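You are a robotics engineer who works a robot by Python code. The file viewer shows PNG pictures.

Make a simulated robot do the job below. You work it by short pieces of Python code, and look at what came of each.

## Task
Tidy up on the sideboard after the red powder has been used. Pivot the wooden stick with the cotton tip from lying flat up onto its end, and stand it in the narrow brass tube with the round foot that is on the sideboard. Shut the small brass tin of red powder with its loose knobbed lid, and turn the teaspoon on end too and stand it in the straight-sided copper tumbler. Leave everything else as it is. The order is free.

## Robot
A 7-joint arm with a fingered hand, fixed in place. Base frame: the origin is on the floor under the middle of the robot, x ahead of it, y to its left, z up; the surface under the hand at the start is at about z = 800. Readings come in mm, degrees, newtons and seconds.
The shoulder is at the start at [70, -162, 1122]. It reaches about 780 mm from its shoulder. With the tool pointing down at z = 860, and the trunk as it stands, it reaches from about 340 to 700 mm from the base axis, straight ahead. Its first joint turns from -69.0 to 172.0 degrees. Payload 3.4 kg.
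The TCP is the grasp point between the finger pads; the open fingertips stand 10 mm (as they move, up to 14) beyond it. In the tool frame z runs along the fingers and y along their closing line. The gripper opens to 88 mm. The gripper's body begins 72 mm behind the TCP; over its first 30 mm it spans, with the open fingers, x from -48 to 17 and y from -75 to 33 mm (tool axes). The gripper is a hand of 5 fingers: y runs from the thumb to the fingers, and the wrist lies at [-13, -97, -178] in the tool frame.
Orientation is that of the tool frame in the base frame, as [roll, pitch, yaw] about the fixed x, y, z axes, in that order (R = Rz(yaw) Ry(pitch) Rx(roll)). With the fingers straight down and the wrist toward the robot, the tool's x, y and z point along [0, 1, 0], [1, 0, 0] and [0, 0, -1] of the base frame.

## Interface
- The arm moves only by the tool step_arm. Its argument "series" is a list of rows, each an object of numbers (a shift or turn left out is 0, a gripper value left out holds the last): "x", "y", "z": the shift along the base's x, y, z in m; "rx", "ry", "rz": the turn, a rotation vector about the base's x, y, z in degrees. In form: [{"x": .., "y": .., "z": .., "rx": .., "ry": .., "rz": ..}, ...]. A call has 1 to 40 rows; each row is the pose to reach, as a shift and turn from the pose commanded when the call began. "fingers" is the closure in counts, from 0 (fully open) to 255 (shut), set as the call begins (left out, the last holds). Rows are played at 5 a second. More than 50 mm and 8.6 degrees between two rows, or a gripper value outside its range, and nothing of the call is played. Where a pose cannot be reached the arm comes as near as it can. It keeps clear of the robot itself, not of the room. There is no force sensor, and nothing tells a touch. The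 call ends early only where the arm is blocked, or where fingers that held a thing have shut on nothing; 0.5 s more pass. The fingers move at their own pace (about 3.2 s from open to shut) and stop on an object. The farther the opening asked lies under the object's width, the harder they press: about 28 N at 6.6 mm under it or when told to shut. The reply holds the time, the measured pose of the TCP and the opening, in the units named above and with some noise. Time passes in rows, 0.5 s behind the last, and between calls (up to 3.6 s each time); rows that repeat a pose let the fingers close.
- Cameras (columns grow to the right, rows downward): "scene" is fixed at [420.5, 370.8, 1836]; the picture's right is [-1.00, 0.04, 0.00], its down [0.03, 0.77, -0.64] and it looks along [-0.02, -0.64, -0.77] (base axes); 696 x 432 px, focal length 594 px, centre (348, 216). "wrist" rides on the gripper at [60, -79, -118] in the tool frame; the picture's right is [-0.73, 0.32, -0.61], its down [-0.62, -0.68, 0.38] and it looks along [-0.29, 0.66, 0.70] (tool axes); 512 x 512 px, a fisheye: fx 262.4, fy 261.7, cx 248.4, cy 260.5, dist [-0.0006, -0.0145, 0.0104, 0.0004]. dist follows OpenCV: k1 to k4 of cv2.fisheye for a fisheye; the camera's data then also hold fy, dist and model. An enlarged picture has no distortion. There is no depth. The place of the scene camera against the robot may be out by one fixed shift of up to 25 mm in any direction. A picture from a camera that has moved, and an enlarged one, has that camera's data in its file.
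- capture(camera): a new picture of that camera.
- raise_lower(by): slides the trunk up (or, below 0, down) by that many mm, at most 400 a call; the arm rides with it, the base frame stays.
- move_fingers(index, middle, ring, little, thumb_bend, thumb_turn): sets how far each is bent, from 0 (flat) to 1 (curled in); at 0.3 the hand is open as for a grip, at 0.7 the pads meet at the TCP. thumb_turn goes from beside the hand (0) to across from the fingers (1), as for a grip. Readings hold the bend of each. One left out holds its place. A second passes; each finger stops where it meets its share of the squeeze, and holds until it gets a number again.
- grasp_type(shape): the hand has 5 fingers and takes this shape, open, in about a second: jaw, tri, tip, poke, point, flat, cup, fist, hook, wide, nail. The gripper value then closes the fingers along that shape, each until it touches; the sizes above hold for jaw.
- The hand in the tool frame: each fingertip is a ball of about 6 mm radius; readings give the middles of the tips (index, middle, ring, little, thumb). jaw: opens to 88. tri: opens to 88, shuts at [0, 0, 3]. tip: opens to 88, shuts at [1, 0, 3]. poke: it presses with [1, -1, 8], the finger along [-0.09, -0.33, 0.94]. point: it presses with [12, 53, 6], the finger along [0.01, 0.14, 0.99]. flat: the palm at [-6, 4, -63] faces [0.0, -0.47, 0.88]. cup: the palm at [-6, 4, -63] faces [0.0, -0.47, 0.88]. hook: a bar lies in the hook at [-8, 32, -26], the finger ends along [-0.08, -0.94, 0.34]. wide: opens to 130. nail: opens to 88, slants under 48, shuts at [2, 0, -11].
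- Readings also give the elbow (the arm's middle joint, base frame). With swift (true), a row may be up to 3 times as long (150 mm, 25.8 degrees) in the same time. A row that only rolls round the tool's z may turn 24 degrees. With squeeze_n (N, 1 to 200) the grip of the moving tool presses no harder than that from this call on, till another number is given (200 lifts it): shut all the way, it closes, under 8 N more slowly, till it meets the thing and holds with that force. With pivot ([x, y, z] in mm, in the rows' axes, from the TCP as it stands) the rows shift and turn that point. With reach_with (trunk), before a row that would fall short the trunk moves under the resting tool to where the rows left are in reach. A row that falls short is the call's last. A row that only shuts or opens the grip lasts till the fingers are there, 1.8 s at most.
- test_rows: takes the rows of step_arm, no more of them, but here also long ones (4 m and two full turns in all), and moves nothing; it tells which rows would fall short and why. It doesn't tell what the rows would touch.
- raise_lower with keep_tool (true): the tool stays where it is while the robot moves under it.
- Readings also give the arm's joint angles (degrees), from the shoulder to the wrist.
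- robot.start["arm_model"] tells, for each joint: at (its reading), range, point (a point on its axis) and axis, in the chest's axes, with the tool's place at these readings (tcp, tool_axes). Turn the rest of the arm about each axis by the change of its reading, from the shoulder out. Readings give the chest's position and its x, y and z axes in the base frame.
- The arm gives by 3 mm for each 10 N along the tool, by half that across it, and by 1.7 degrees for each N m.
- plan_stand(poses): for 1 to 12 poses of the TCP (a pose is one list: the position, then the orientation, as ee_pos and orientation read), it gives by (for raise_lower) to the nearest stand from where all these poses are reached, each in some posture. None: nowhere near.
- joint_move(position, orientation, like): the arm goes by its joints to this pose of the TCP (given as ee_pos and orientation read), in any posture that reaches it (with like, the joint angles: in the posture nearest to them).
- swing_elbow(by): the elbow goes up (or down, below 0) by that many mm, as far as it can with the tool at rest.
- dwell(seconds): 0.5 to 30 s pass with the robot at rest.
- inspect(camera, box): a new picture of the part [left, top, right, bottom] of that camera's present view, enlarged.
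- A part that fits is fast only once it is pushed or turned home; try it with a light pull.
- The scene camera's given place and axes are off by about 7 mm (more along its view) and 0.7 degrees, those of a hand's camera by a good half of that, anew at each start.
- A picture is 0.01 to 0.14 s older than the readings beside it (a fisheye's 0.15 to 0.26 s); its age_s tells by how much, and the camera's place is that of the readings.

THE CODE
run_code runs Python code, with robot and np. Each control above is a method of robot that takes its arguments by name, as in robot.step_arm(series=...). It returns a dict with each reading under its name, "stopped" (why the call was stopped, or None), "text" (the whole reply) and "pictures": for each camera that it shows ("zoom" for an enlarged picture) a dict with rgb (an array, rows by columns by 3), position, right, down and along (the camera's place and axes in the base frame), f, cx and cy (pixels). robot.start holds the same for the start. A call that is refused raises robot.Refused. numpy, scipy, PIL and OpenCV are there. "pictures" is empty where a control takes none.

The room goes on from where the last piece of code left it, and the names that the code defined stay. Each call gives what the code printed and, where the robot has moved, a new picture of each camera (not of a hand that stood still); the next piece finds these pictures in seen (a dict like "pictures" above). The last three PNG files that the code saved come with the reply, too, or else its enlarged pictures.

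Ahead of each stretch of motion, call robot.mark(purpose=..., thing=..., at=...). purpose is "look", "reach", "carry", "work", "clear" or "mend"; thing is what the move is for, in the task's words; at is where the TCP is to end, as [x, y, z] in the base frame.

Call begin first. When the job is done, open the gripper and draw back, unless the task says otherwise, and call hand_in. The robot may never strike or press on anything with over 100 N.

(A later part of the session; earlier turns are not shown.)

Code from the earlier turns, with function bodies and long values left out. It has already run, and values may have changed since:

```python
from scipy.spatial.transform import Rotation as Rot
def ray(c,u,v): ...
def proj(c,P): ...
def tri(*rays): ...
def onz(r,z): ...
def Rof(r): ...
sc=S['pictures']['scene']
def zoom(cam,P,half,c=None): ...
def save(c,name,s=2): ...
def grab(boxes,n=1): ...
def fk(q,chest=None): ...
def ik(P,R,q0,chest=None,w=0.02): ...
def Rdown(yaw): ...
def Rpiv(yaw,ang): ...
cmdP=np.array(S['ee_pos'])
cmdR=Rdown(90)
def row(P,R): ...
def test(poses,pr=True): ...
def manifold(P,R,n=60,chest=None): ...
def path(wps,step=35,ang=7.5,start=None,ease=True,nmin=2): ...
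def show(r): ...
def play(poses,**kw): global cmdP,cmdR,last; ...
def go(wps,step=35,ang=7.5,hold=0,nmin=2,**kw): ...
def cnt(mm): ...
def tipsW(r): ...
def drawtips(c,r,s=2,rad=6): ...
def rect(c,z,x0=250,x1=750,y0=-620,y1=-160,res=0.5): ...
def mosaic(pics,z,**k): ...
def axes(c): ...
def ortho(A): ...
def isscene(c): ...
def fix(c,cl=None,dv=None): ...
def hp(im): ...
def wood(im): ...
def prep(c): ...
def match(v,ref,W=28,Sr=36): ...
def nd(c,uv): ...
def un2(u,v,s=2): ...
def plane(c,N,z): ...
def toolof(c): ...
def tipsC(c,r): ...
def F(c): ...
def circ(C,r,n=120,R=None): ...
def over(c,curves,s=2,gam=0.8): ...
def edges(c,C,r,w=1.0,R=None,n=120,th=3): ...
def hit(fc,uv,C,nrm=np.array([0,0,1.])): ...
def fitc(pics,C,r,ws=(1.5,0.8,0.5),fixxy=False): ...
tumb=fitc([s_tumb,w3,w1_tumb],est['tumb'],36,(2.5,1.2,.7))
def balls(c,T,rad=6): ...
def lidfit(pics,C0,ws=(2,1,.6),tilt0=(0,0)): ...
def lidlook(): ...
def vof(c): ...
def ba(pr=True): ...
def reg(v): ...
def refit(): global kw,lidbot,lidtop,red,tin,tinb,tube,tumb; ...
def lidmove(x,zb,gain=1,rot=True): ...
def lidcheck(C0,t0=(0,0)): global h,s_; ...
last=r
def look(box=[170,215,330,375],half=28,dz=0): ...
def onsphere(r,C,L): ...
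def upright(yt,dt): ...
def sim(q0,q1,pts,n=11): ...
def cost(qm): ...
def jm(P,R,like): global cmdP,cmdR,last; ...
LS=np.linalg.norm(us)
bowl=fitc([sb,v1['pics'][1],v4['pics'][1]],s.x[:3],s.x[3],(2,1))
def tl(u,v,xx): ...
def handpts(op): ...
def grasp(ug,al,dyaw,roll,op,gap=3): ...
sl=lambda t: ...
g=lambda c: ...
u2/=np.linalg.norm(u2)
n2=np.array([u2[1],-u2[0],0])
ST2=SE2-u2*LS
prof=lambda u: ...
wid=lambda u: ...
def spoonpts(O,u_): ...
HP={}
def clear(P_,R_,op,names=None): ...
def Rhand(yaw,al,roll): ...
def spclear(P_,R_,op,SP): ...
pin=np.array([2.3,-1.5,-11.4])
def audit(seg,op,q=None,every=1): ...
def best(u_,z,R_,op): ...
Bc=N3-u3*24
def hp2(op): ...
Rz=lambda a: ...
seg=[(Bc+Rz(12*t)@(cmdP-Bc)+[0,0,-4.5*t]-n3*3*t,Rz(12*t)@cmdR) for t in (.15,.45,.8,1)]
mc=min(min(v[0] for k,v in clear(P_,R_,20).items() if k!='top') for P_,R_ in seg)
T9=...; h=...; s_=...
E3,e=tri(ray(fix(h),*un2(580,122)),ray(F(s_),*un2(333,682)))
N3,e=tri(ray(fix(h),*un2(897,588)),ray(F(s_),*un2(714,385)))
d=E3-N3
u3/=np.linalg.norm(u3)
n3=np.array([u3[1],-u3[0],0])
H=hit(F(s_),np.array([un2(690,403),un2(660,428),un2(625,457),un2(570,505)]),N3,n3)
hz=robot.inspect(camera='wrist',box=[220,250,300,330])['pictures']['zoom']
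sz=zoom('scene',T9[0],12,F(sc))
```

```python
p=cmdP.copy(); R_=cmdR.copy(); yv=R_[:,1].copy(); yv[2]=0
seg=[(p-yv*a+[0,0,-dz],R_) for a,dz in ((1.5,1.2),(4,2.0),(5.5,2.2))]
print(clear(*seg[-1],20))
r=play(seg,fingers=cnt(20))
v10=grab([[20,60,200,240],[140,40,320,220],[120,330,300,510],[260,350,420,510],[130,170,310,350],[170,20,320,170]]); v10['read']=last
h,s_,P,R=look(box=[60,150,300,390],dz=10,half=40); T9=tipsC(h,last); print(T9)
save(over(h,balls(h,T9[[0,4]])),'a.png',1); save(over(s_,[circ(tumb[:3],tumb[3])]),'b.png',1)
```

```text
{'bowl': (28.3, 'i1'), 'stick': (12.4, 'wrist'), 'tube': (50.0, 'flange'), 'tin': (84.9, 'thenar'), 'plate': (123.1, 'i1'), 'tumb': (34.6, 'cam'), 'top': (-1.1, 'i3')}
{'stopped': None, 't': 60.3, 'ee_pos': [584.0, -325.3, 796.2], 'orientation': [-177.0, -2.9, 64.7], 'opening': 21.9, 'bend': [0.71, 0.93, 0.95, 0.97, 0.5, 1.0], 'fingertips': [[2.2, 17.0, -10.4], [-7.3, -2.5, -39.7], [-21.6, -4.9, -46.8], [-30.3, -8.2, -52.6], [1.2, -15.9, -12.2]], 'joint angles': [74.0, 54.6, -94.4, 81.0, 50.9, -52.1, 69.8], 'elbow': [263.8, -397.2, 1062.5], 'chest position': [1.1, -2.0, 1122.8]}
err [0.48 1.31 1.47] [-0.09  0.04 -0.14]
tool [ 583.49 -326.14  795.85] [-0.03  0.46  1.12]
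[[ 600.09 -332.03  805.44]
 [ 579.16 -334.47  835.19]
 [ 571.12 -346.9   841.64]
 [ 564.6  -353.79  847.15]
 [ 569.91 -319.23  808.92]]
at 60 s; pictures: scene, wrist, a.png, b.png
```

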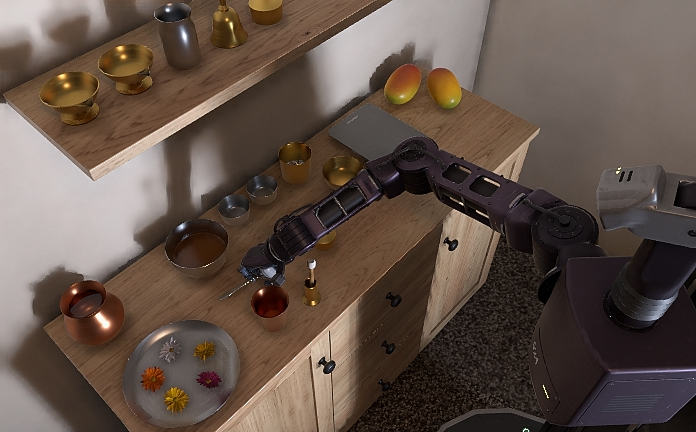

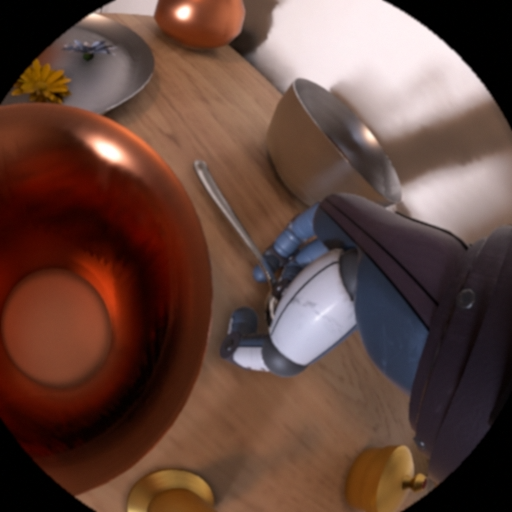

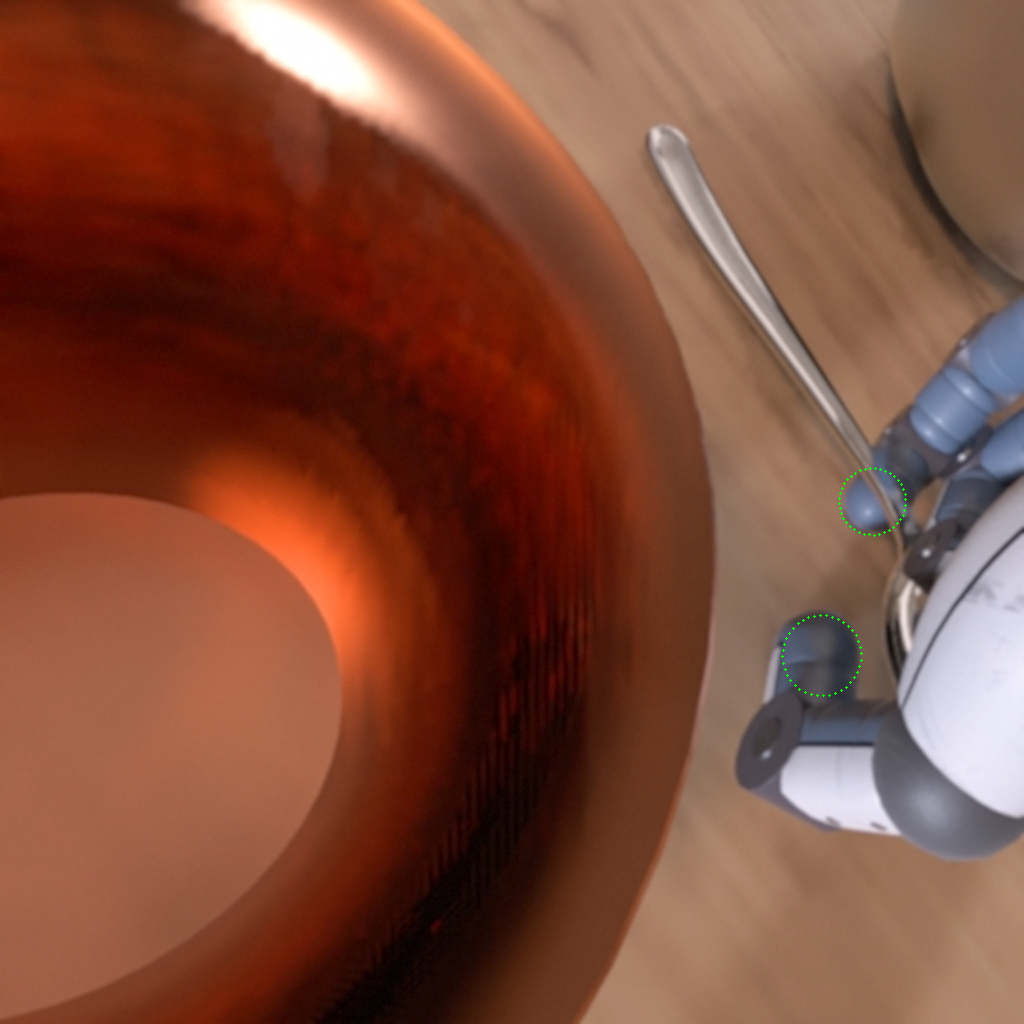

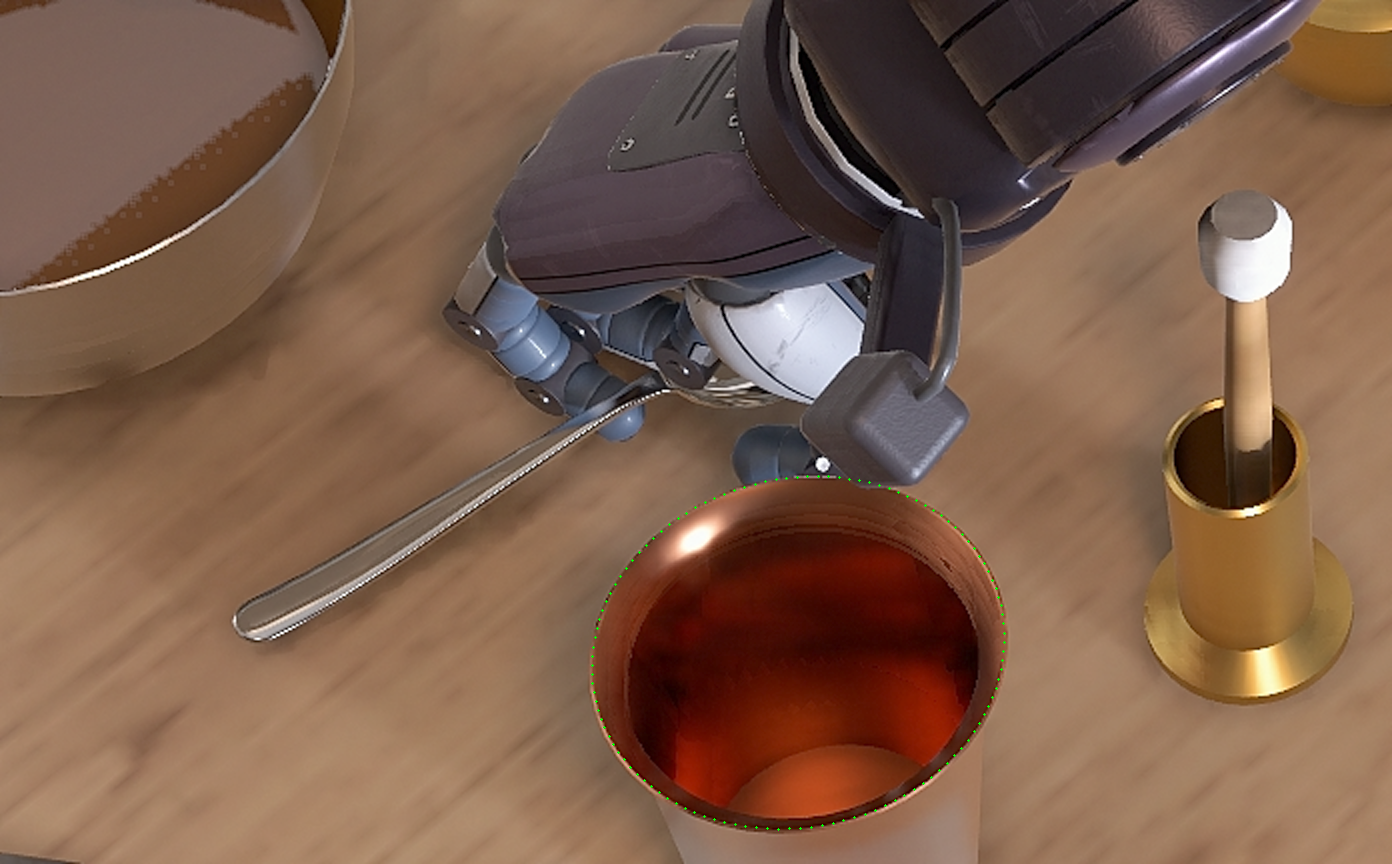

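```python
E3,e=tri(ray(fix(h),*un2(665,128)),ray(F(s_),*un2(240,630))); print(E3,e)
N3,e=tri(ray(fix(h),*un2(912,540)),ray(F(s_),*un2(664,383))); print(N3,e)
d=E3-N3; print(np.linalg.norm(d),np.degrees(np.arctan2(d[1],d[0])))
u3=np.r_[d[:2],0]; u3/=np.linalg.norm(u3); n3=np.array([u3[1],-u3[0],0])
for t in T9[[0,4]]: print((t-N3)@u3,(t-N3)@n3,t[2])
hz=robot.inspect(camera='wrist',box=[230,240,305,315])['pictures']['zoom']; sz=zoom('scene',T9[0],12,F(sc))
save(over(hz,balls(hz,T9[[0,4]]),gam=.7),'a.png',1); save(over(sz,balls(sz,T9[[0,4]]),gam=.7),'b.png',1)
it=np.array(last['fingertips'][0])
for yaw in (25,35,45,55):
  for al in (-3,8,20):
    for roll in (5,10,15):
        R_=Rhand(yaw,al,roll); c=clear(T9[0]+[0,0,1]-R_@it,R_,20,['bowl','stick','tumb','top']); print(yaw,al,roll,c)
```

```text
[ 668.81 -286.55  802.96] [array([ 0.04, -0.11,  0.08]), array([-0.04,  0.11, -0.08])]
[ 589.45 -332.12  815.54] [array([ 0.12,  0.33, -0.21]), array([-0.12, -0.33,  0.21])]
92.37675633597276 29.864405467389776
9.276664082122489 5.213607726471187 805.4413418230506
-10.522589706252065 -20.912048289166698 808.9183588169839
25 -3 5 {'bowl': (38.0, 'i1'), 'stick': (33.6, 'flange'), 'tumb': (-4.3, 'thenar'), 'top': (-1.3, 't3')}
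25 -3 10 {'bowl': (39.7, 'i1'), 'stick': (34.3, 'flange'), 'tumb': (-11.6, 'thenar'), 'top': (-4.2, 't3')}
25 -3 15 {'bowl': (41.4, 'i1'), 'stick': (34.6, 'flange'), 'tumb': (-19.5, 'thenar'), 'top': (-7.0, 't3')}
25 8 5 {'bowl': (34.8, 'i1'), 'stick': (55.1, 'thenar'), 'tumb': (-4.1, 'thenar'), 'top': (-1.2, 't3')}
25 8 10 {'bowl': (36.5, 'i1'), 'stick': (53.6, 'thenar'), 'tumb': (-11.0, 'thenar'), 'top': (-4.1, 't3')}
25 8 15 {'bowl': (38.3, 'i1'), 'stick': (52.9, 'thenar'), 'tumb': (-17.8, 'thenar'), 'top': (-6.9, 't3')}
25 20 5 {'bowl': (31.5, 'i1'), 'stick': (74.3, 'thenar'), 'tumb': (-3.6, 'thenar'), 'top': (-1.1, 't3')}
25 20 10 {'bowl': (33.1, 'i1'), 'stick': (73.1, 'thenar'), 'tumb': (-12.1, 'thenar'), 'top': (-4.0, 't3')}
25 20 15 {'bowl': (34.9, 'i1'), 'stick': (72.5, 'thenar'), 'tumb': (-18.3, 'thenar'), 'top': (-6.9, 't3')}
35 -3 5 {'bowl': (35.4, 'i1'), 'stick': (18.8, 'flange'), 'tumb': (-0.5, 'thenar'), 'top': (-1.3, 't3')}
35 -3 10 {'bowl': (37.3, 'i1'), 'stick': (16.9, 'flange'), 'tumb': (-8.8, 'thenar'), 'top': (-4.2, 't3')}
35 -3 15 {'bowl': (39.4, 'i1'), 'stick': (16.6, 'flange'), 'tumb': (-16.3, 'thenar'), 'top': (-7.0, 't3')}
35 8 5 {'bowl': (32.9, 'i1'), 'stick': (41.6, 'flange'), 'tumb': (-4.0, 'thenar'), 'top': (-1.2, 't3')}
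35 8 10 {'bowl': (34.9, 'i1'), 'stick': (40.1, 'flange'), 'tumb': (-10.9, 'thenar'), 'top': (-4.1, 't3')}
35 8 15 {'bowl': (37.0, 'i1'), 'stick': (39.1, 'flange'), 'tumb': (-17.8, 'thenar'), 'top': (-6.9, 't3')}
35 20 5 {'bowl': (30.4, 'i1'), 'stick': (62.5, 'thenar'), 'tumb': (-7.4, 'thenar'), 'top': (-1.1, 't3')}
35 20 10 {'bowl': (32.3, 'i1'), 'stick': (59.9, 'thenar'), 'tumb': (-13.9, 'thenar'), 'top': (-4.0, 't3')}
35 20 15 {'bowl': (34.3, 'i1'), 'stick': (57.9, 'thenar'), 'tumb': (-21.0, 'thenar'), 'top': (-6.9, 't3')}
45 -3 5 {'bowl': (33.5, 'i1'), 'stick': (2.8, 'flange'), 'tumb': (7.5, 'thenar'), 'top': (-1.3, 't3')}
45 -3 10 {'bowl': (35.6, 'i1'), 'stick': (-2.2, 'flange'), 'tumb': (1.3, 'thenar'), 'top': (-4.2, 't3')}
45 -3 15 {'bowl': (37.9, 'i1'), 'stick': (-3.0, 'flange'), 'tumb': (-2.9, 'thenar'), 'top': (-7.0, 't3')}
45 8 5 {'bowl': (31.8, 'i1'), 'stick': (26.7, 'flange'), 'tumb': (-1.7, 'thenar'), 'top': (-1.2, 't3')}
45 8 10 {'bowl': (34.0, 'i1'), 'stick': (23.0, 'flange'), 'tumb': (-9.7, 'thenar'), 'top': (-4.1, 't3')}
45 8 15 {'bowl': (36.3, 'i1'), 'stick': (21.5, 'flange'), 'tumb': (-17.7, 'thenar'), 'top': (-6.9, 't3')}
45 20 5 {'bowl': (30.2, 'i1'), 'stick': (50.1, 'flange'), 'tumb': (-7.6, 'thenar'), 'top': (-1.1, 't3')}
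45 20 10 {'bowl': (32.3, 'i1'), 'stick': (47.0, 'flange'), 'tumb': (-14.0, 'thenar'), 'top': (-4.0, 't3')}
45 20 15 {'bowl': (34.5, 'i1'), 'stick': (44.1, 'thenar'), 'tumb': (-21.1, 'thenar'), 'top': (-6.9, 't3')}
55 -3 5 {'bowl': (32.3, 'i1'), 'stick': (-7.2, 'flange'), 'tumb': (17.9, 'thenar'), 'top': (-1.3, 't3')}
55 -3 10 {'bowl': (34.6, 'i1'), 'stick': (-14.1, 'wrist'), 'tumb': (10.4, 'cam'), 'top': (-4.2, 't3')}
55 -3 15 {'bowl': (37.0, 'i1'), 'stick': (-19.7, 'wrist'), 'tumb': (-0.7, 'cam'), 'top': (-7.0, 't3')}
55 8 5 {'bowl': (31.6, 'i1'), 'stick': (11.0, 'flange'), 'tumb': (4.5, 'thenar'), 'top': (-1.2, 't3')}
55 8 10 {'bowl': (33.8, 'i1'), 'stick': (4.4, 'flange'), 'tumb': (-2.4, 'cam'), 'top': (-4.1, 't3')}
55 8 15 {'bowl': (36.2, 'i1'), 'stick': (1.5, 'flange'), 'tumb': (-10.3, 'cam'), 'top': (-6.9, 't3')}
55 20 5 {'bowl': (30.9, 'i1'), 'stick': (34.0, 'flange'), 'tumb': (-7.2, 'thenar'), 'top': (-1.1, 't3')}
55 20 10 {'bowl': (33.1, 'i1'), 'stick': (30.3, 'flange'), 'tumb': (-14.0, 'thenar'), 'top': (-4.0, 't3')}
55 20 15 {'bowl': (35.4, 'i1'), 'stick': (27.2, 'flange'), 'tumb': (-21.0, 'thenar'), 'top': (-6.9, 't3')}
at 60 s; pictures: a.png, b.png
```

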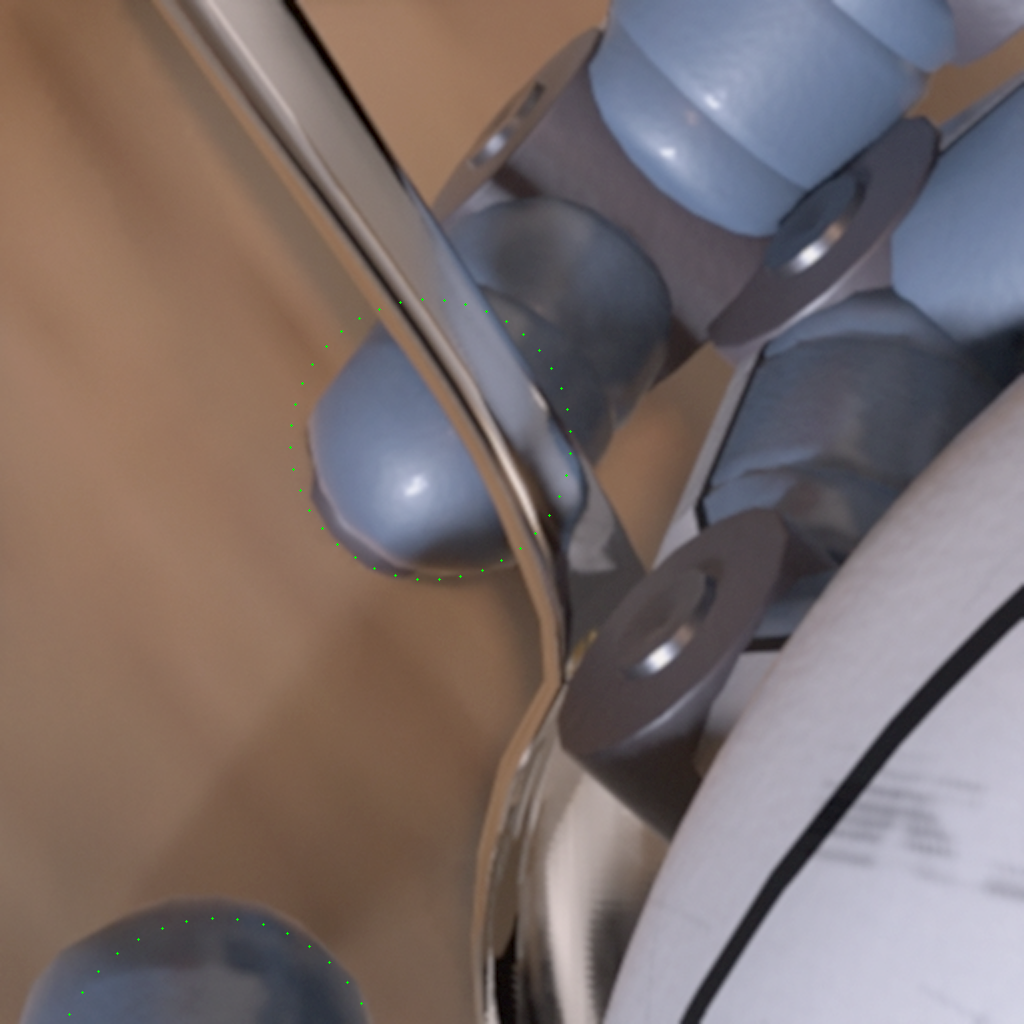

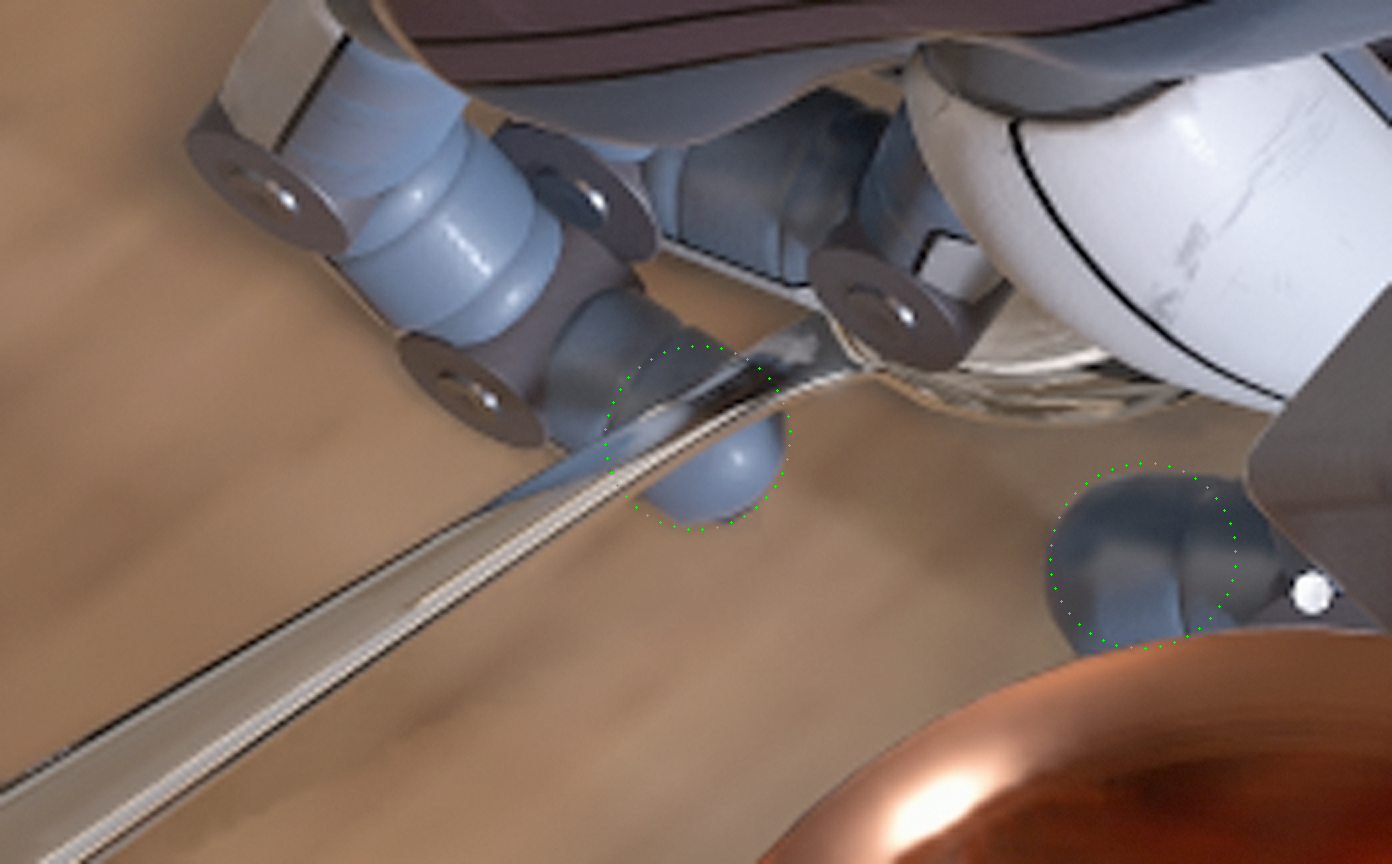

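```python
robot.mark(purpose='clear',thing='teaspoon',at=[590,-332,795])
I0=cmdP+cmdR@it
seg=[(I0+n3*a+u3*a*.15-Rhand(65-a*.6,-3+a*.25,-3)@it,Rhand(65-a*.6,-3+a*.25,-3)) for a in (3,7,9)]
print([clear(*s,22,['bowl','tumb','stick']) for s in seg])
r=play(seg)
h,s_,P,R=look(box=[80,140,320,380],dz=10,half=40); T9=tipsC(h,last); print(T9)
cs=[np.array([E3,N3])]
save(over(h,balls(h,T9[[0,4]])+cs),'a.png',1); save(over(s_,cs),'b.png',1)
```

```text
[{'bowl': (25.0, 'i1'), 'stick': (13.2, 'wrist'), 'tumb': (33.9, 'cam')}, {'bowl': (21.4, 'i1'), 'stick': (14.7, 'wrist'), 'tumb': (32.8, 'cam')}, {'bowl': (19.6, 'i1'), 'stick': (15.6, 'wrist'), 'tumb': (32.3, 'cam')}]
{'stopped': None, 't': 61.6, 'ee_pos': [589.1, -332.4, 796.8], 'orientation': [-177.0, -0.9, 59.9], 'opening': 19.7, 'bend': [0.71, 0.93, 0.95, 0.96, 0.5, 1.0], 'fingertips': [[2.0, 14.7, -9.4], [-7.3, -2.5, -39.7], [-21.2, -6.5, -47.2], [-31.3, -7.4, -52.1], [1.2, -15.9, -12.2]], 'joint angles': [74.4, 52.2, -94.2, 78.2, 49.7, -56.4, 73.1], 'elbow': [273.3, -384.4, 1062.8], 'chest position': [1.0, -2.0, 1122.8]}
err [-0.5   0.16  1.99] [ 0.13 -0.08  0.34]
tool [ 590.06 -331.27  795.35] [0.47 1.29 0.55]
[[ 604.12 -337.31  803.97]
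 [ 585.78 -337.91  835.01]
 [ 575.61 -348.2   842.51]
 [ 569.93 -356.67  847.3 ]
 [ 577.43 -322.73  808.41]]
at 62 s; pictures: scene, wrist, a.png, b.png
```

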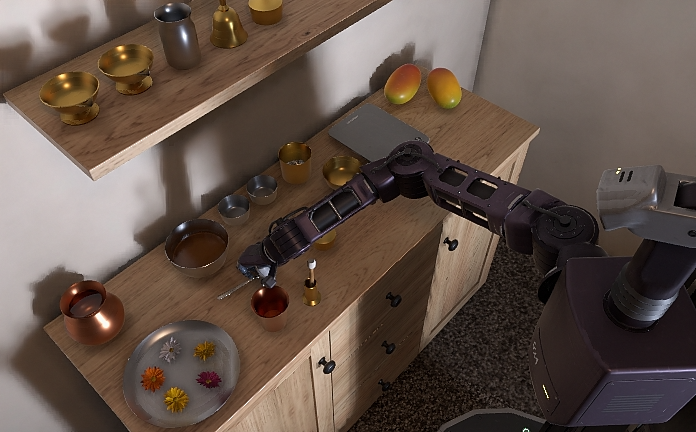

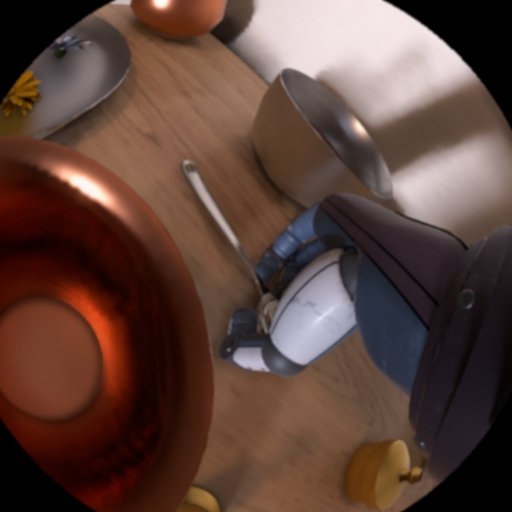

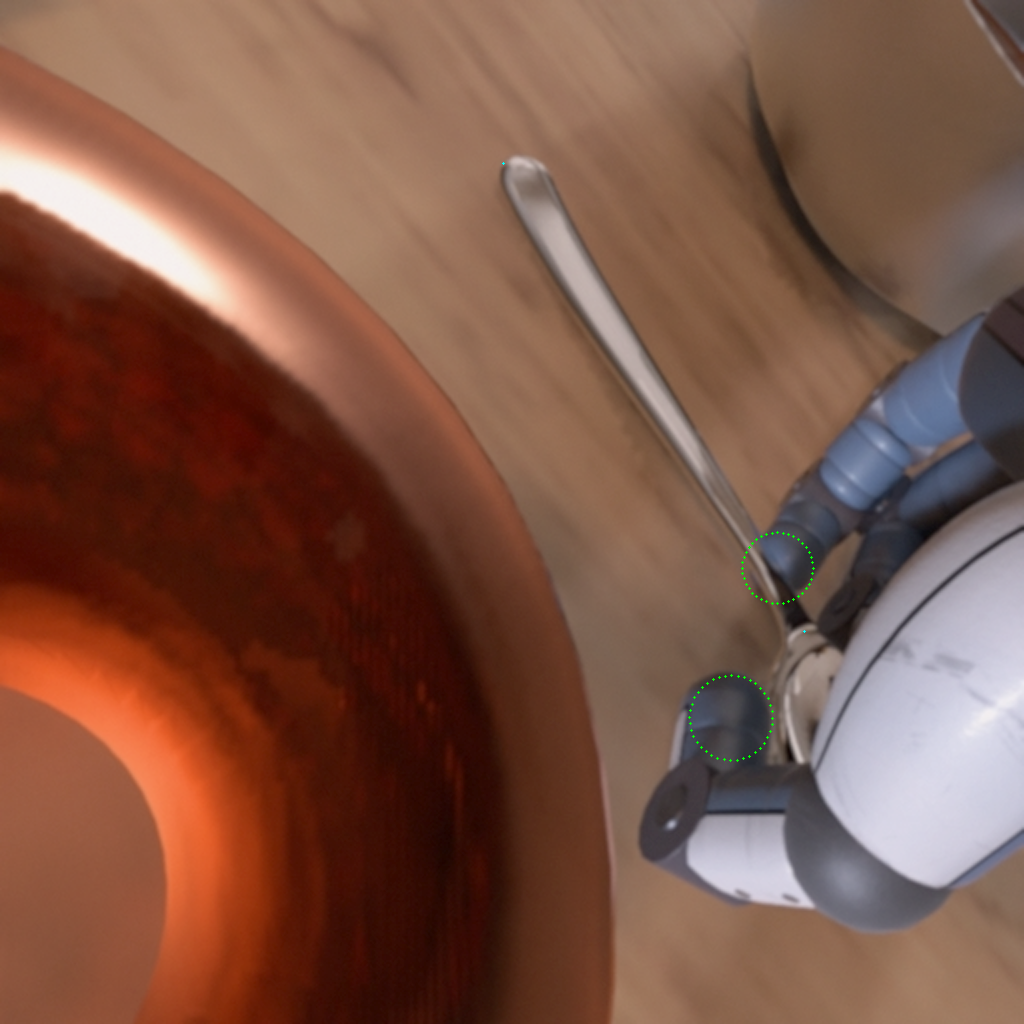

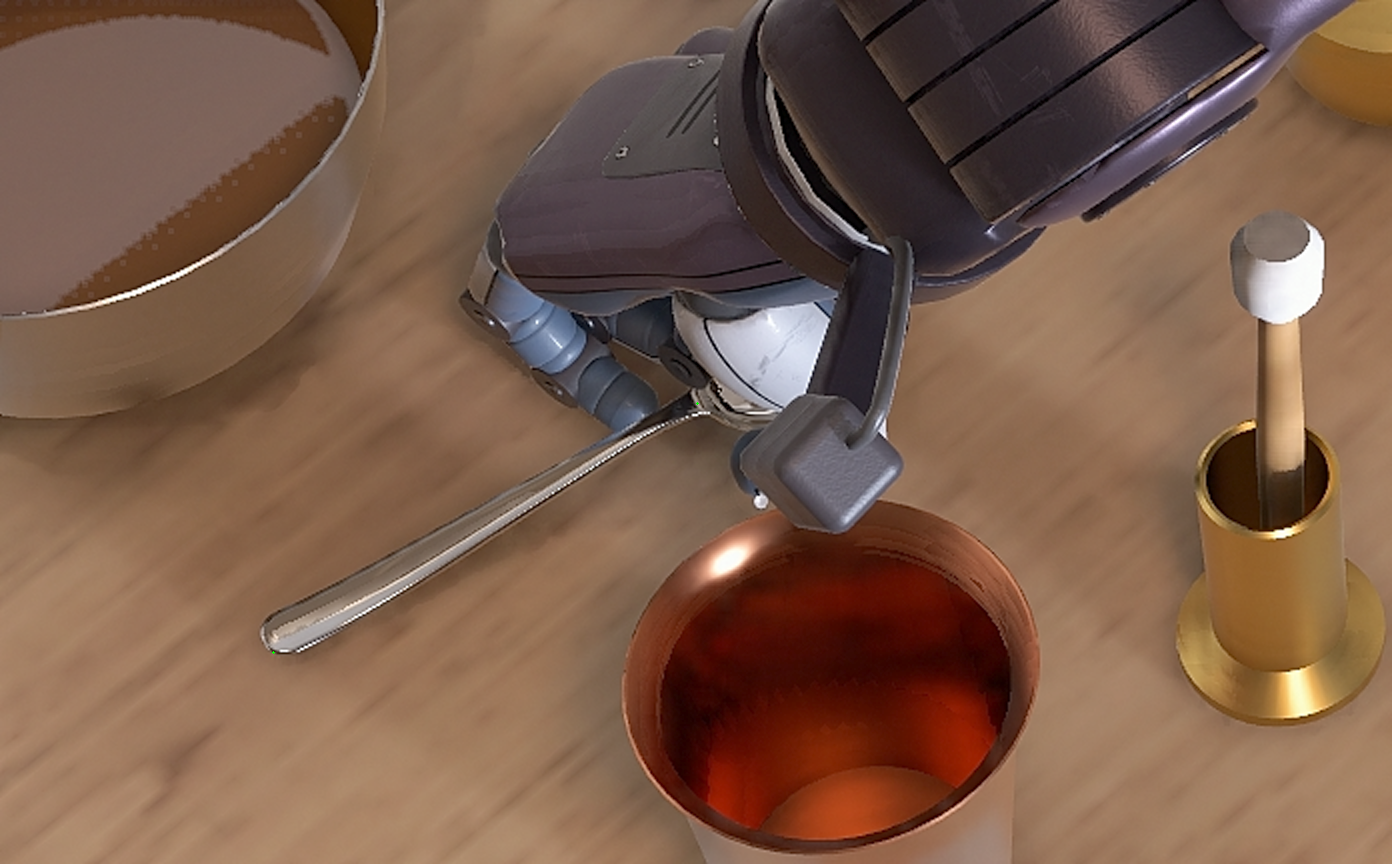

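```python
E3=onz(ray(F(s_),*un2(268,641)),801.9); N3=onz(ray(F(s_),*un2(704,399)),813.3); print(E3,N3)
print(tri(ray(fix(h),*un2(522,160)),ray(F(s_),*un2(268,641))),tri(ray(fix(h),*un2(806,635)),ray(F(s_),*un2(704,399))))
d=E3-N3; az3=np.degrees(np.arctan2(d[1],d[0])); print(np.linalg.norm(d[:2]),az3)
u3=np.r_[d[:2],0]; u3/=np.linalg.norm(u3); n3=np.array([u3[1],-u3[0],0]); O3=E3-u3*LS; O3[2]=0
for t in T9[[0,4]]: print((t-O3)@u3,(t-O3)@n3,t[2])
mid_=np.array([1.8,-0.3,-11.0]); Bp=O3+u3*22
for ug in (90,97,104):
  for az in (30,34,38,42):
    for al in (12,20):
      a=np.radians(az); g_=np.r_[Bp[:2]+(ug-22)*np.array([np.cos(a),np.sin(a)]),806.5]; R_=Rhand(az,al,2); print(ug,az,al,g_,clear(g_-R_@mid_,R_,16,['bowl','tumb']))
```

```text
[ 670.19 -289.81  801.9 ] [ 588.48 -334.44  813.3 ]
(array([ 669.92, -289.1 ,  803.8 ]), [array([-0.11,  0.35, -0.25]), array([ 0.11, -0.35,  0.25])]) (array([ 588.09, -331.37,  817.21]), [array([-0.23, -0.27,  0.15]), array([ 0.23,  0.27, -0.15])])
93.10672181049794 28.647615454252318
58.051589387041304 10.016094304882607 803.9728638926923
41.619089574291976 -15.579640814215363 808.4080971015513
90 30 12 [ 626.57 -311.81  806.5 ] {'bowl': (4.6, 'i1'), 'tumb': (12.2, 'thenar')}
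90 30 20 [ 626.57 -311.81  806.5 ] {'bowl': (3.4, 'i1'), 'tumb': (15.6, 'thenar')}
90 34 12 [ 624.05 -307.78  806.5 ] {'bowl': (8.5, 'i1'), 'tumb': (9.1, 'thenar')}
90 34 20 [ 624.05 -307.78  806.5 ] {'bowl': (7.6, 'i1'), 'tumb': (11.5, 'thenar')}
90 38 12 [ 621.26 -303.94  806.5 ] {'bowl': (12.8, 'i1'), 'tumb': (5.4, 'thenar')}
90 38 20 [ 621.26 -303.94  806.5 ] {'bowl': (12.4, 'i1'), 'tumb': (7.3, 'thenar')}
90 42 12 [ 618.21 -300.31  806.5 ] {'bowl': (17.6, 'i1'), 'tumb': (1.8, 'thenar')}
90 42 20 [ 618.21 -300.31  806.5 ] {'bowl': (17.5, 'i1'), 'tumb': (3.1, 'thenar')}
97 30 12 [ 632.63 -308.31  806.5 ] {'bowl': (2.1, 'i1'), 'tumb': (13.6, 'thenar')}
97 30 20 [ 632.63 -308.31  806.5 ] {'bowl': (1.1, 'i1'), 'tumb': (18.1, 'thenar')}
97 34 12 [ 629.86 -303.87  806.5 ] {'bowl': (6.8, 'i1'), 'tumb': (9.9, 'thenar')}
97 34 20 [ 629.86 -303.87  806.5 ] {'bowl': (6.2, 'i1'), 'tumb': (13.4, 'thenar')}
97 38 12 [ 626.78 -299.63  806.5 ] {'bowl': (11.9, 'i1'), 'tumb': (6.7, 'thenar')}
97 38 20 [ 626.78 -299.63  806.5 ] {'bowl': (11.7, 'i1'), 'tumb': (9.2, 'thenar')}
97 42 12 [ 623.42 -295.62  806.5 ] {'bowl': (17.5, 'i1'), 'tumb': (3.1, 'thenar')}
97 42 20 [ 623.42 -295.62  806.5 ] {'bowl': (17.5, 'i1'), 'tumb': (4.8, 'thenar')}
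104 30 12 [ 638.69 -304.81  806.5 ] {'bowl': (0.1, 'i1'), 'tumb': (15.6, 'thenar')}
104 30 20 [ 638.69 -304.81  806.5 ] {'bowl': (-0.5, 'i1'), 'tumb': (21.2, 'thenar')}
104 34 12 [ 635.66 -299.95  806.5 ] {'bowl': (5.7, 'i1'), 'tumb': (11.3, 'thenar')}
104 34 20 [ 635.66 -299.95  806.5 ] {'bowl': (5.4, 'i1'), 'tumb': (15.8, 'thenar')}
104 38 12 [ 632.3  -295.32  806.5 ] {'bowl': (11.6, 'i1'), 'tumb': (7.7, 'thenar')}
104 38 20 [ 632.3  -295.32  806.5 ] {'bowl': (11.6, 'i1'), 'tumb': (11.0, 'thenar')}
104 42 12 [ 628.62 -290.94  806.5 ] {'bowl': (17.9, 'i1'), 'tumb': (4.3, 'thenar')}
104 42 20 [ 628.62 -290.94  806.5 ] {'bowl': (18.2, 'i1'), 'tumb': (7.1, 'thenar')}
at 62 s; pictures: none, as the robot has not moved
```

```python
it=np.array([2,14.6,-9.8]); tt=np.array([1.5,-15.6,-12.1])
az4=az3+10; u4=np.array([np.cos(np.radians(az4)),np.sin(np.radians(az4)),0]); n4=np.array([u4[1],-u4[0],0])
def at_index(Q,R_): return (np.array(Q)-R_@it,R_)
Rf=Rhand(az4,20,3)
wA=at_index(O3+u3*79+n3*11+[0,0,807.3],Rhand(44,8,0))
wB=at_index(Bp+u4*59+n4*9.0+[0,0,807.3],Rhand(40,12,0))
wC=at_index(Bp+u4*82+n4*13.5+[0,0,808.5],Rf)
seg=path([wA],step=7,ang=5)+path([wB],step=5,ang=4,start=wA)+path([wC],step=8,ang=4,start=wB)
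for P_,R_ in seg:
    print(P_.round(1),clear(P_,R_,18,['bowl','tumb','stick']),'thumb',(((P_+R_@tt)-O3)@np.c_[u3,n3,[0,0,1]]).round(1))
r=test(seg)
```

```text
[ 592.  -331.1  795.2] {'bowl': (19.5, 'i1'), 'stick': (17.3, 'wrist'), 'tumb': (29.8, 'thenar')} thumb [ 44.5 -15.1 808. ]
[ 597.3 -327.9  795.9] {'bowl': (16.4, 'i1'), 'stick': (24.0, 'wrist'), 'tumb': (22.3, 'thenar')} thumb [ 52.1 -16.1 808.5]
[ 602.7 -324.6  796.7] {'bowl': (13.5, 'i1'), 'stick': (34.2, 'wrist'), 'tumb': (16.4, 'thenar')} thumb [ 59.7 -17.  809. ]
[ 608.  -321.4  797.5] {'bowl': (11.0, 'i1'), 'stick': (47.1, 'wrist'), 'tumb': (12.6, 'thenar')} thumb [ 67.4 -17.8 809.5]
[ 610.4 -320.   797.9] {'bowl': (10.0, 'i1'), 'stick': (53.6, 'wrist'), 'tumb': (11.5, 'thenar')} thumb [ 70.8 -18.1 809.6]
[ 609.9 -318.   797.9] {'bowl': (11.4, 'i1'), 'stick': (56.5, 'wrist'), 'tumb': (10.1, 'thenar')} thumb [ 71.6 -20.1 809.7]
[ 608.7 -313.7  798. ] {'bowl': (14.7, 'i1'), 'stick': (63.3, 'wrist'), 'tumb': (7.4, 'thenar')} thumb [ 73.3 -24.5 809.7]
[ 607.5 -309.3  798.1] {'bowl': (18.1, 'i1'), 'stick': (68.8, 'flange'), 'tumb': (5.3, 'thenar')} thumb [ 75.  -29.  809.7]
[ 606.9 -307.4  798.1] {'bowl': (19.7, 'i1'), 'stick': (71.0, 'flange'), 'tumb': (4.6, 'thenar')} thumb [ 75.7 -31.  809.7]
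[ 610.1 -305.8  798.3] {'bowl': (18.3, 'i1'), 'stick': (76.8, 'flange'), 'tumb': (4.8, 'thenar')} thumb [ 79.5 -31.  809.6]
[ 617.1 -302.4  798.7] {'bowl': (15.9, 'i1'), 'stick': (89.4, 'thenar'), 'tumb': (6.6, 'thenar')} thumb [ 88.  -30.9 809.5]
[ 624.1 -298.9  799.1] {'bowl': (14.3, 'i1'), 'stick': (101.1, 'thenar'), 'tumb': (9.1, 'thenar')} thumb [ 96.4 -30.9 809.3]
[ 627.2 -297.4  799.2] {'bowl': (13.8, 'i1'), 'stick': (106.5, 'thenar'), 'tumb': (10.0, 'thenar')} thumb [100.2 -30.8 809.2]
every row is in reach
at 62 s; pictures: scene, wrist
```

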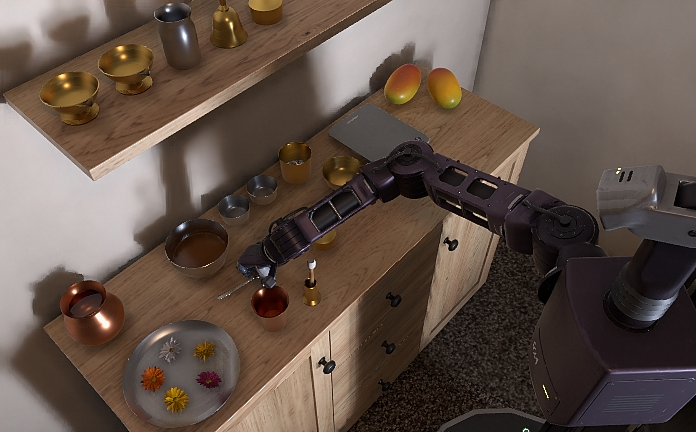

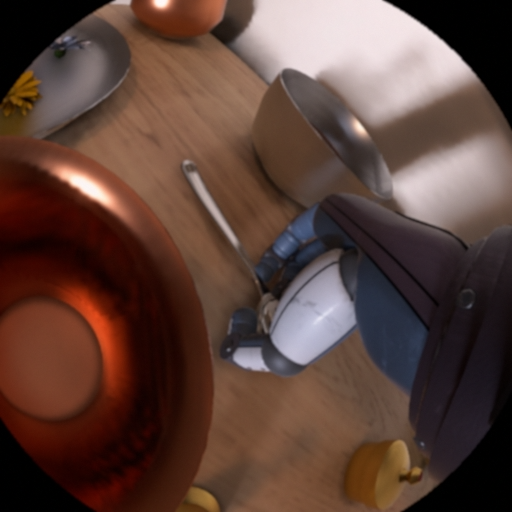

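```python
Rf=Rhand(az4,20,2)
wA=at_index(O3+u3*82+n3*10.5+[0,0,807.5],Rhand(45,8,-2))
wB=at_index(Bp+u4*63+n4*9.0+[0,0,807.3],Rhand(40,13,-3.5))
wC=at_index(Bp+u4*82+n4*13.5+[0,0,808.5],Rf)
seg=path([wA],step=7,ang=5)+path([wB],step=5,ang=4,start=wA)+path([wC],step=8,ang=4,start=wB)
cl=[clear(P_,R_,18,['bowl','tumb']) for P_,R_ in seg]; print([(c['bowl'][0],c['tumb'][0]) for c in cl])
if min(min(c['bowl'][0],c['tumb'][0]) for c in cl)>7.5:
    robot.mark(purpose='reach',thing='teaspoon',at=(wC[0]-[0,0,2]).round(1).tolist())
    r=play(seg)
    h,s_,P,R=look(box=[150,200,340,390],dz=25,half=50); T9=tipsC(h,last); print(T9)
    SP=spoonpts(Bp-u4*22,u4)
    save(over(h,balls(h,T9[[0,4]])+[SP]),'a.png',1); save(over(s_,[SP,circ(tumb[:3],tumb[3]),circ(bowl[:3],bowl[3])]),'b.png',1)
```

```text
[(19.2, 30.0), (15.6, 23.2), (12.3, 18.3), (9.4, 15.7), (8.2, 15.3), (9.6, 14.2), (12.7, 12.5), (16.0, 11.3), (17.4, 10.9), (16.5, 10.8), (14.8, 10.9), (13.7, 11.6), (13.4, 11.8)]
{'stopped': None, 't': 64.7, 'ee_pos': [626.7, -296.6, 799.9], 'orientation': [177.9, 20.1, 38.0], 'opening': 20.9, 'bend': [0.71, 0.93, 0.95, 0.96, 0.5, 1.0], 'fingertips': [[1.6, 16.3, -9.8], [-7.3, -2.5, -39.7], [-21.2, -6.5, -47.2], [-30.1, -7.3, -52.2], [1.2, -15.9, -12.2]], 'joint angles': [81.3, 20.1, -113.1, 42.1, 59.9, -76.8, 80.2], 'elbow': [363.2, -244.2, 1067.2], 'chest position': [0.9, -1.8, 1122.0]}
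err [-0.44  0.64  0.43] [-0.05  0.11  0.07]
tool [ 627.84 -294.44  799.23] [ 0.7   2.81 -0.24]
[[ 641.63 -303.91  808.42]
 [ 630.8  -287.21  838.92]
 [ 619.88 -290.31  850.61]
 [ 614.03 -293.62  858.33]
 [ 621.87 -278.41  809.75]]
at 65 s; pictures: scene, wrist, a.png, b.png
```

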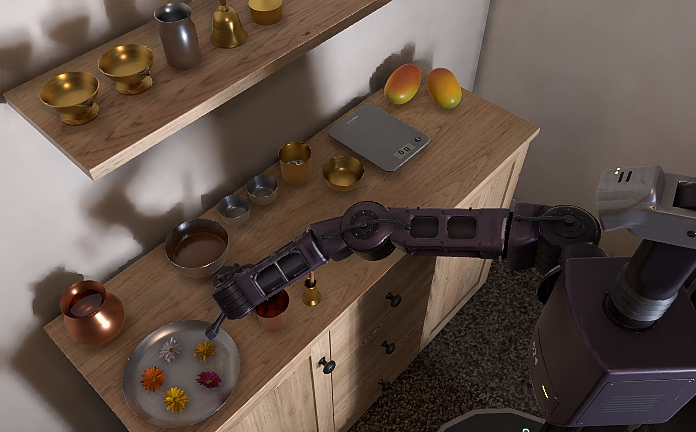

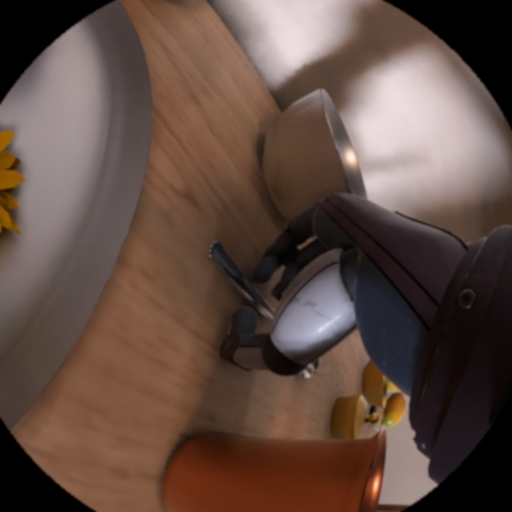

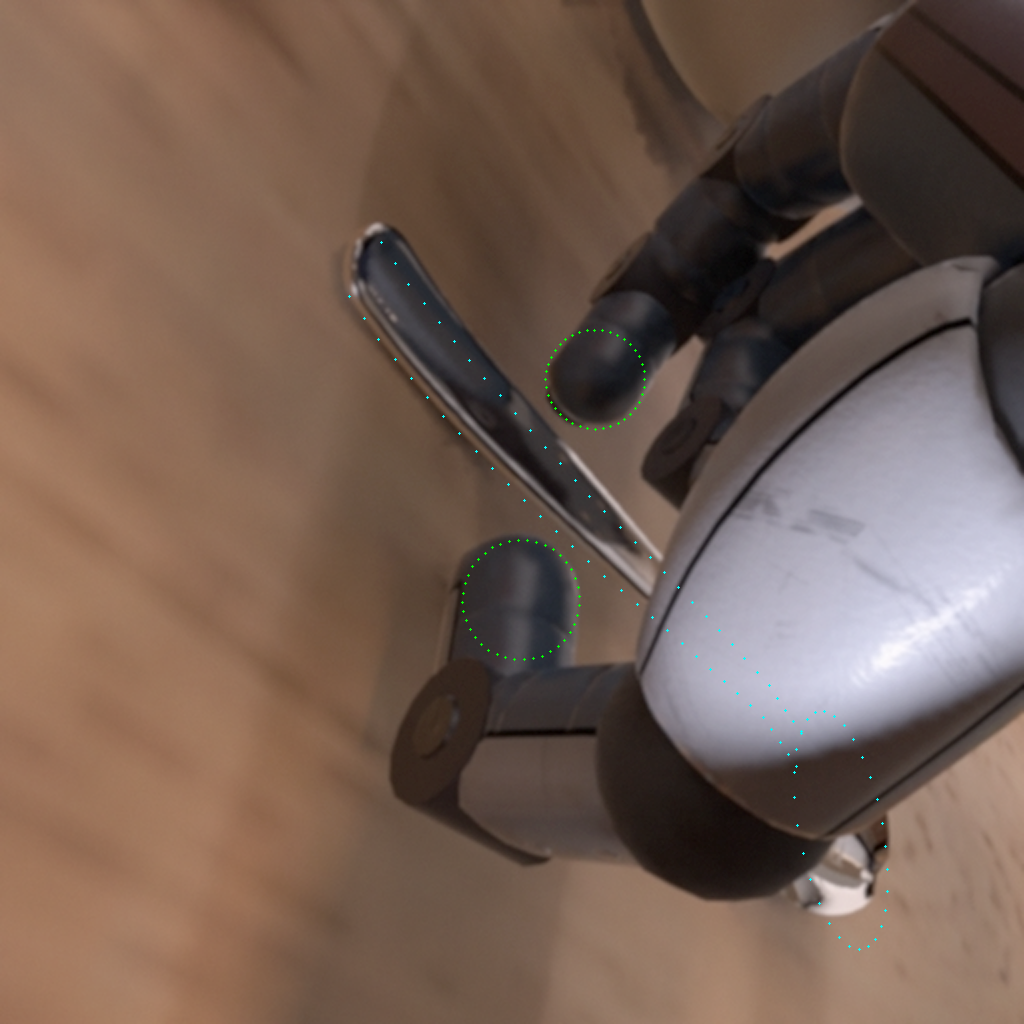

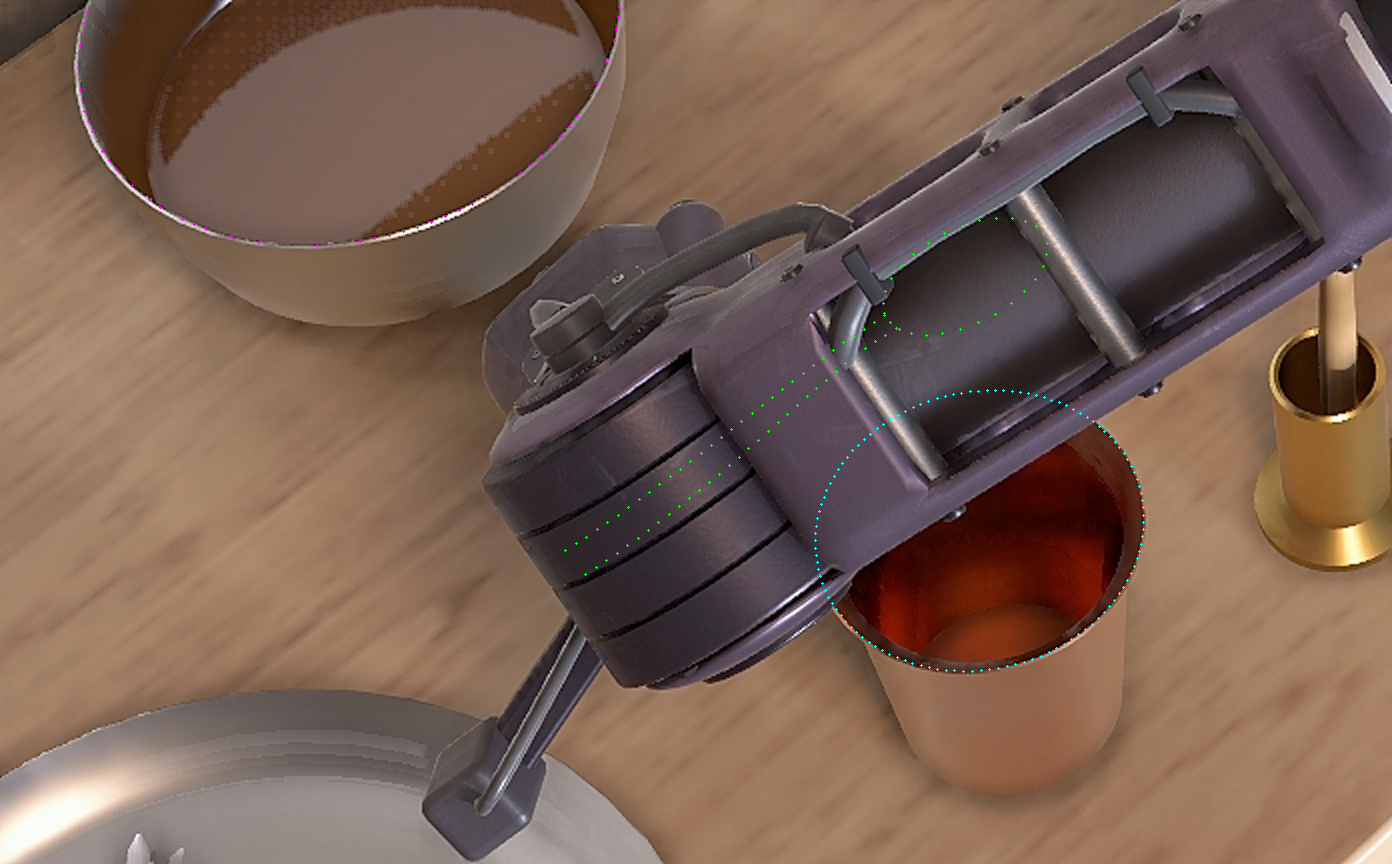

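```python
for uv,z in [((366,250),801.8),((470,395),803.2),((560,480),805),((640,565),809)]:
    Q=onz(ray(fix(h),*un2(*uv)),z); print((Q-Bp)@u4+22,(Q-Bp)@n4)
print([((t-Bp)@u4+22,(t-Bp)@n4) for t in T9[[0,4]]])
Rf=Rhand(az4-1,20,3.2); Cf=Bp+u4*80+n4*2.5+[0,0,806.0]; Pf=Cf-Rf@mid_; print(Pf-cmdP,clear(Pf,Rf,20))
r=go([(Pf,Rf)],step=2.5)
r=play([(cmdP,cmdR)],fingers=255,squeeze_n=5)
h,s_,P,R=look(box=[180,220,330,385],dz=25,half=50); T9=tipsC(h,last); print(T9)
save(over(h,balls(h,T9[[0,4]]),gam=.6),'a.png',1)
```

```text
139.10144489971128 1.6809315015025843
118.66280429451899 -0.17632400585916203
101.61773498972913 1.6320097179651818
86.96348591752512 -0.009124410838071527
[(np.float64(105.92476600802274), np.float64(13.465326630956136)), (np.float64(106.41998568067771), np.float64(-18.795267905286973))]
[ 0.78 -4.55 -3.16] {'bowl': (9.1, 'i1'), 'stick': (106.7, 'thenar'), 'tube': (104.0, 'thenar'), 'tin': (162.3, 'l1'), 'plate': (43.5, 'cam'), 'tumb': (9.2, 'thenar'), 'top': (-0.2, 't3')}
{'stopped': None, 't': 65.6, 'ee_pos': [628.1, -300.1, 797.1], 'orientation': [176.7, 20.0, 36.7], 'opening': 21.0, 'bend': [0.71, 0.93, 0.95, 0.96, 0.5, 1.0], 'fingertips': [[1.6, 16.3, -9.8], [-7.3, -2.5, -39.7], [-21.2, -6.5, -47.2], [-30.1, -7.3, -52.2], [1.2, -15.9, -12.2]], 'joint angles': [80.7, 19.7, -113.2, 40.7, 59.1, -76.5, 81.1], 'elbow': [363.1, -239.8, 1064.7], 'chest position': [0.7, -1.7, 1122.0]}
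err [0.18 1.7  0.79] [0.06 0.08 0.18]
{'stopped': None, 't': 67.1, 'ee_pos': [628.0, -301.1, 797.1], 'orientation': [176.6, 19.9, 36.5], 'opening': 3.7, 'bend': [0.75, 0.97, 0.98, 0.99, 0.5, 1.0], 'fingertips': [[3.4, 4.9, -10.9], [-7.2, -3.5, -45.1], [-21.1, -6.1, -50.5], [-29.2, -7.2, -54.9], [1.7, -11.3, -11.8]], 'joint angles': [80.6, 19.7, -113.3, 40.5, 59.1, -76.5, 81.0], 'elbow': [363.5, -241.0, 1061.8], 'chest position': [0.6, -1.5, 1122.0]}
err [0.08 0.7  0.79] [ 0.04 -0.05  0.01]
tool [ 628.34 -299.75  796.95] [0.42 2.05 0.64]
[[ 636.5  -299.01  806.3 ]
 [ 631.52 -289.76  841.54]
 [ 620.72 -294.12  851.2 ]
 [ 614.97 -296.68  858.03]
 [ 625.56 -286.92  806.83]]
at 67 s; pictures: scene, wrist, a.png
```

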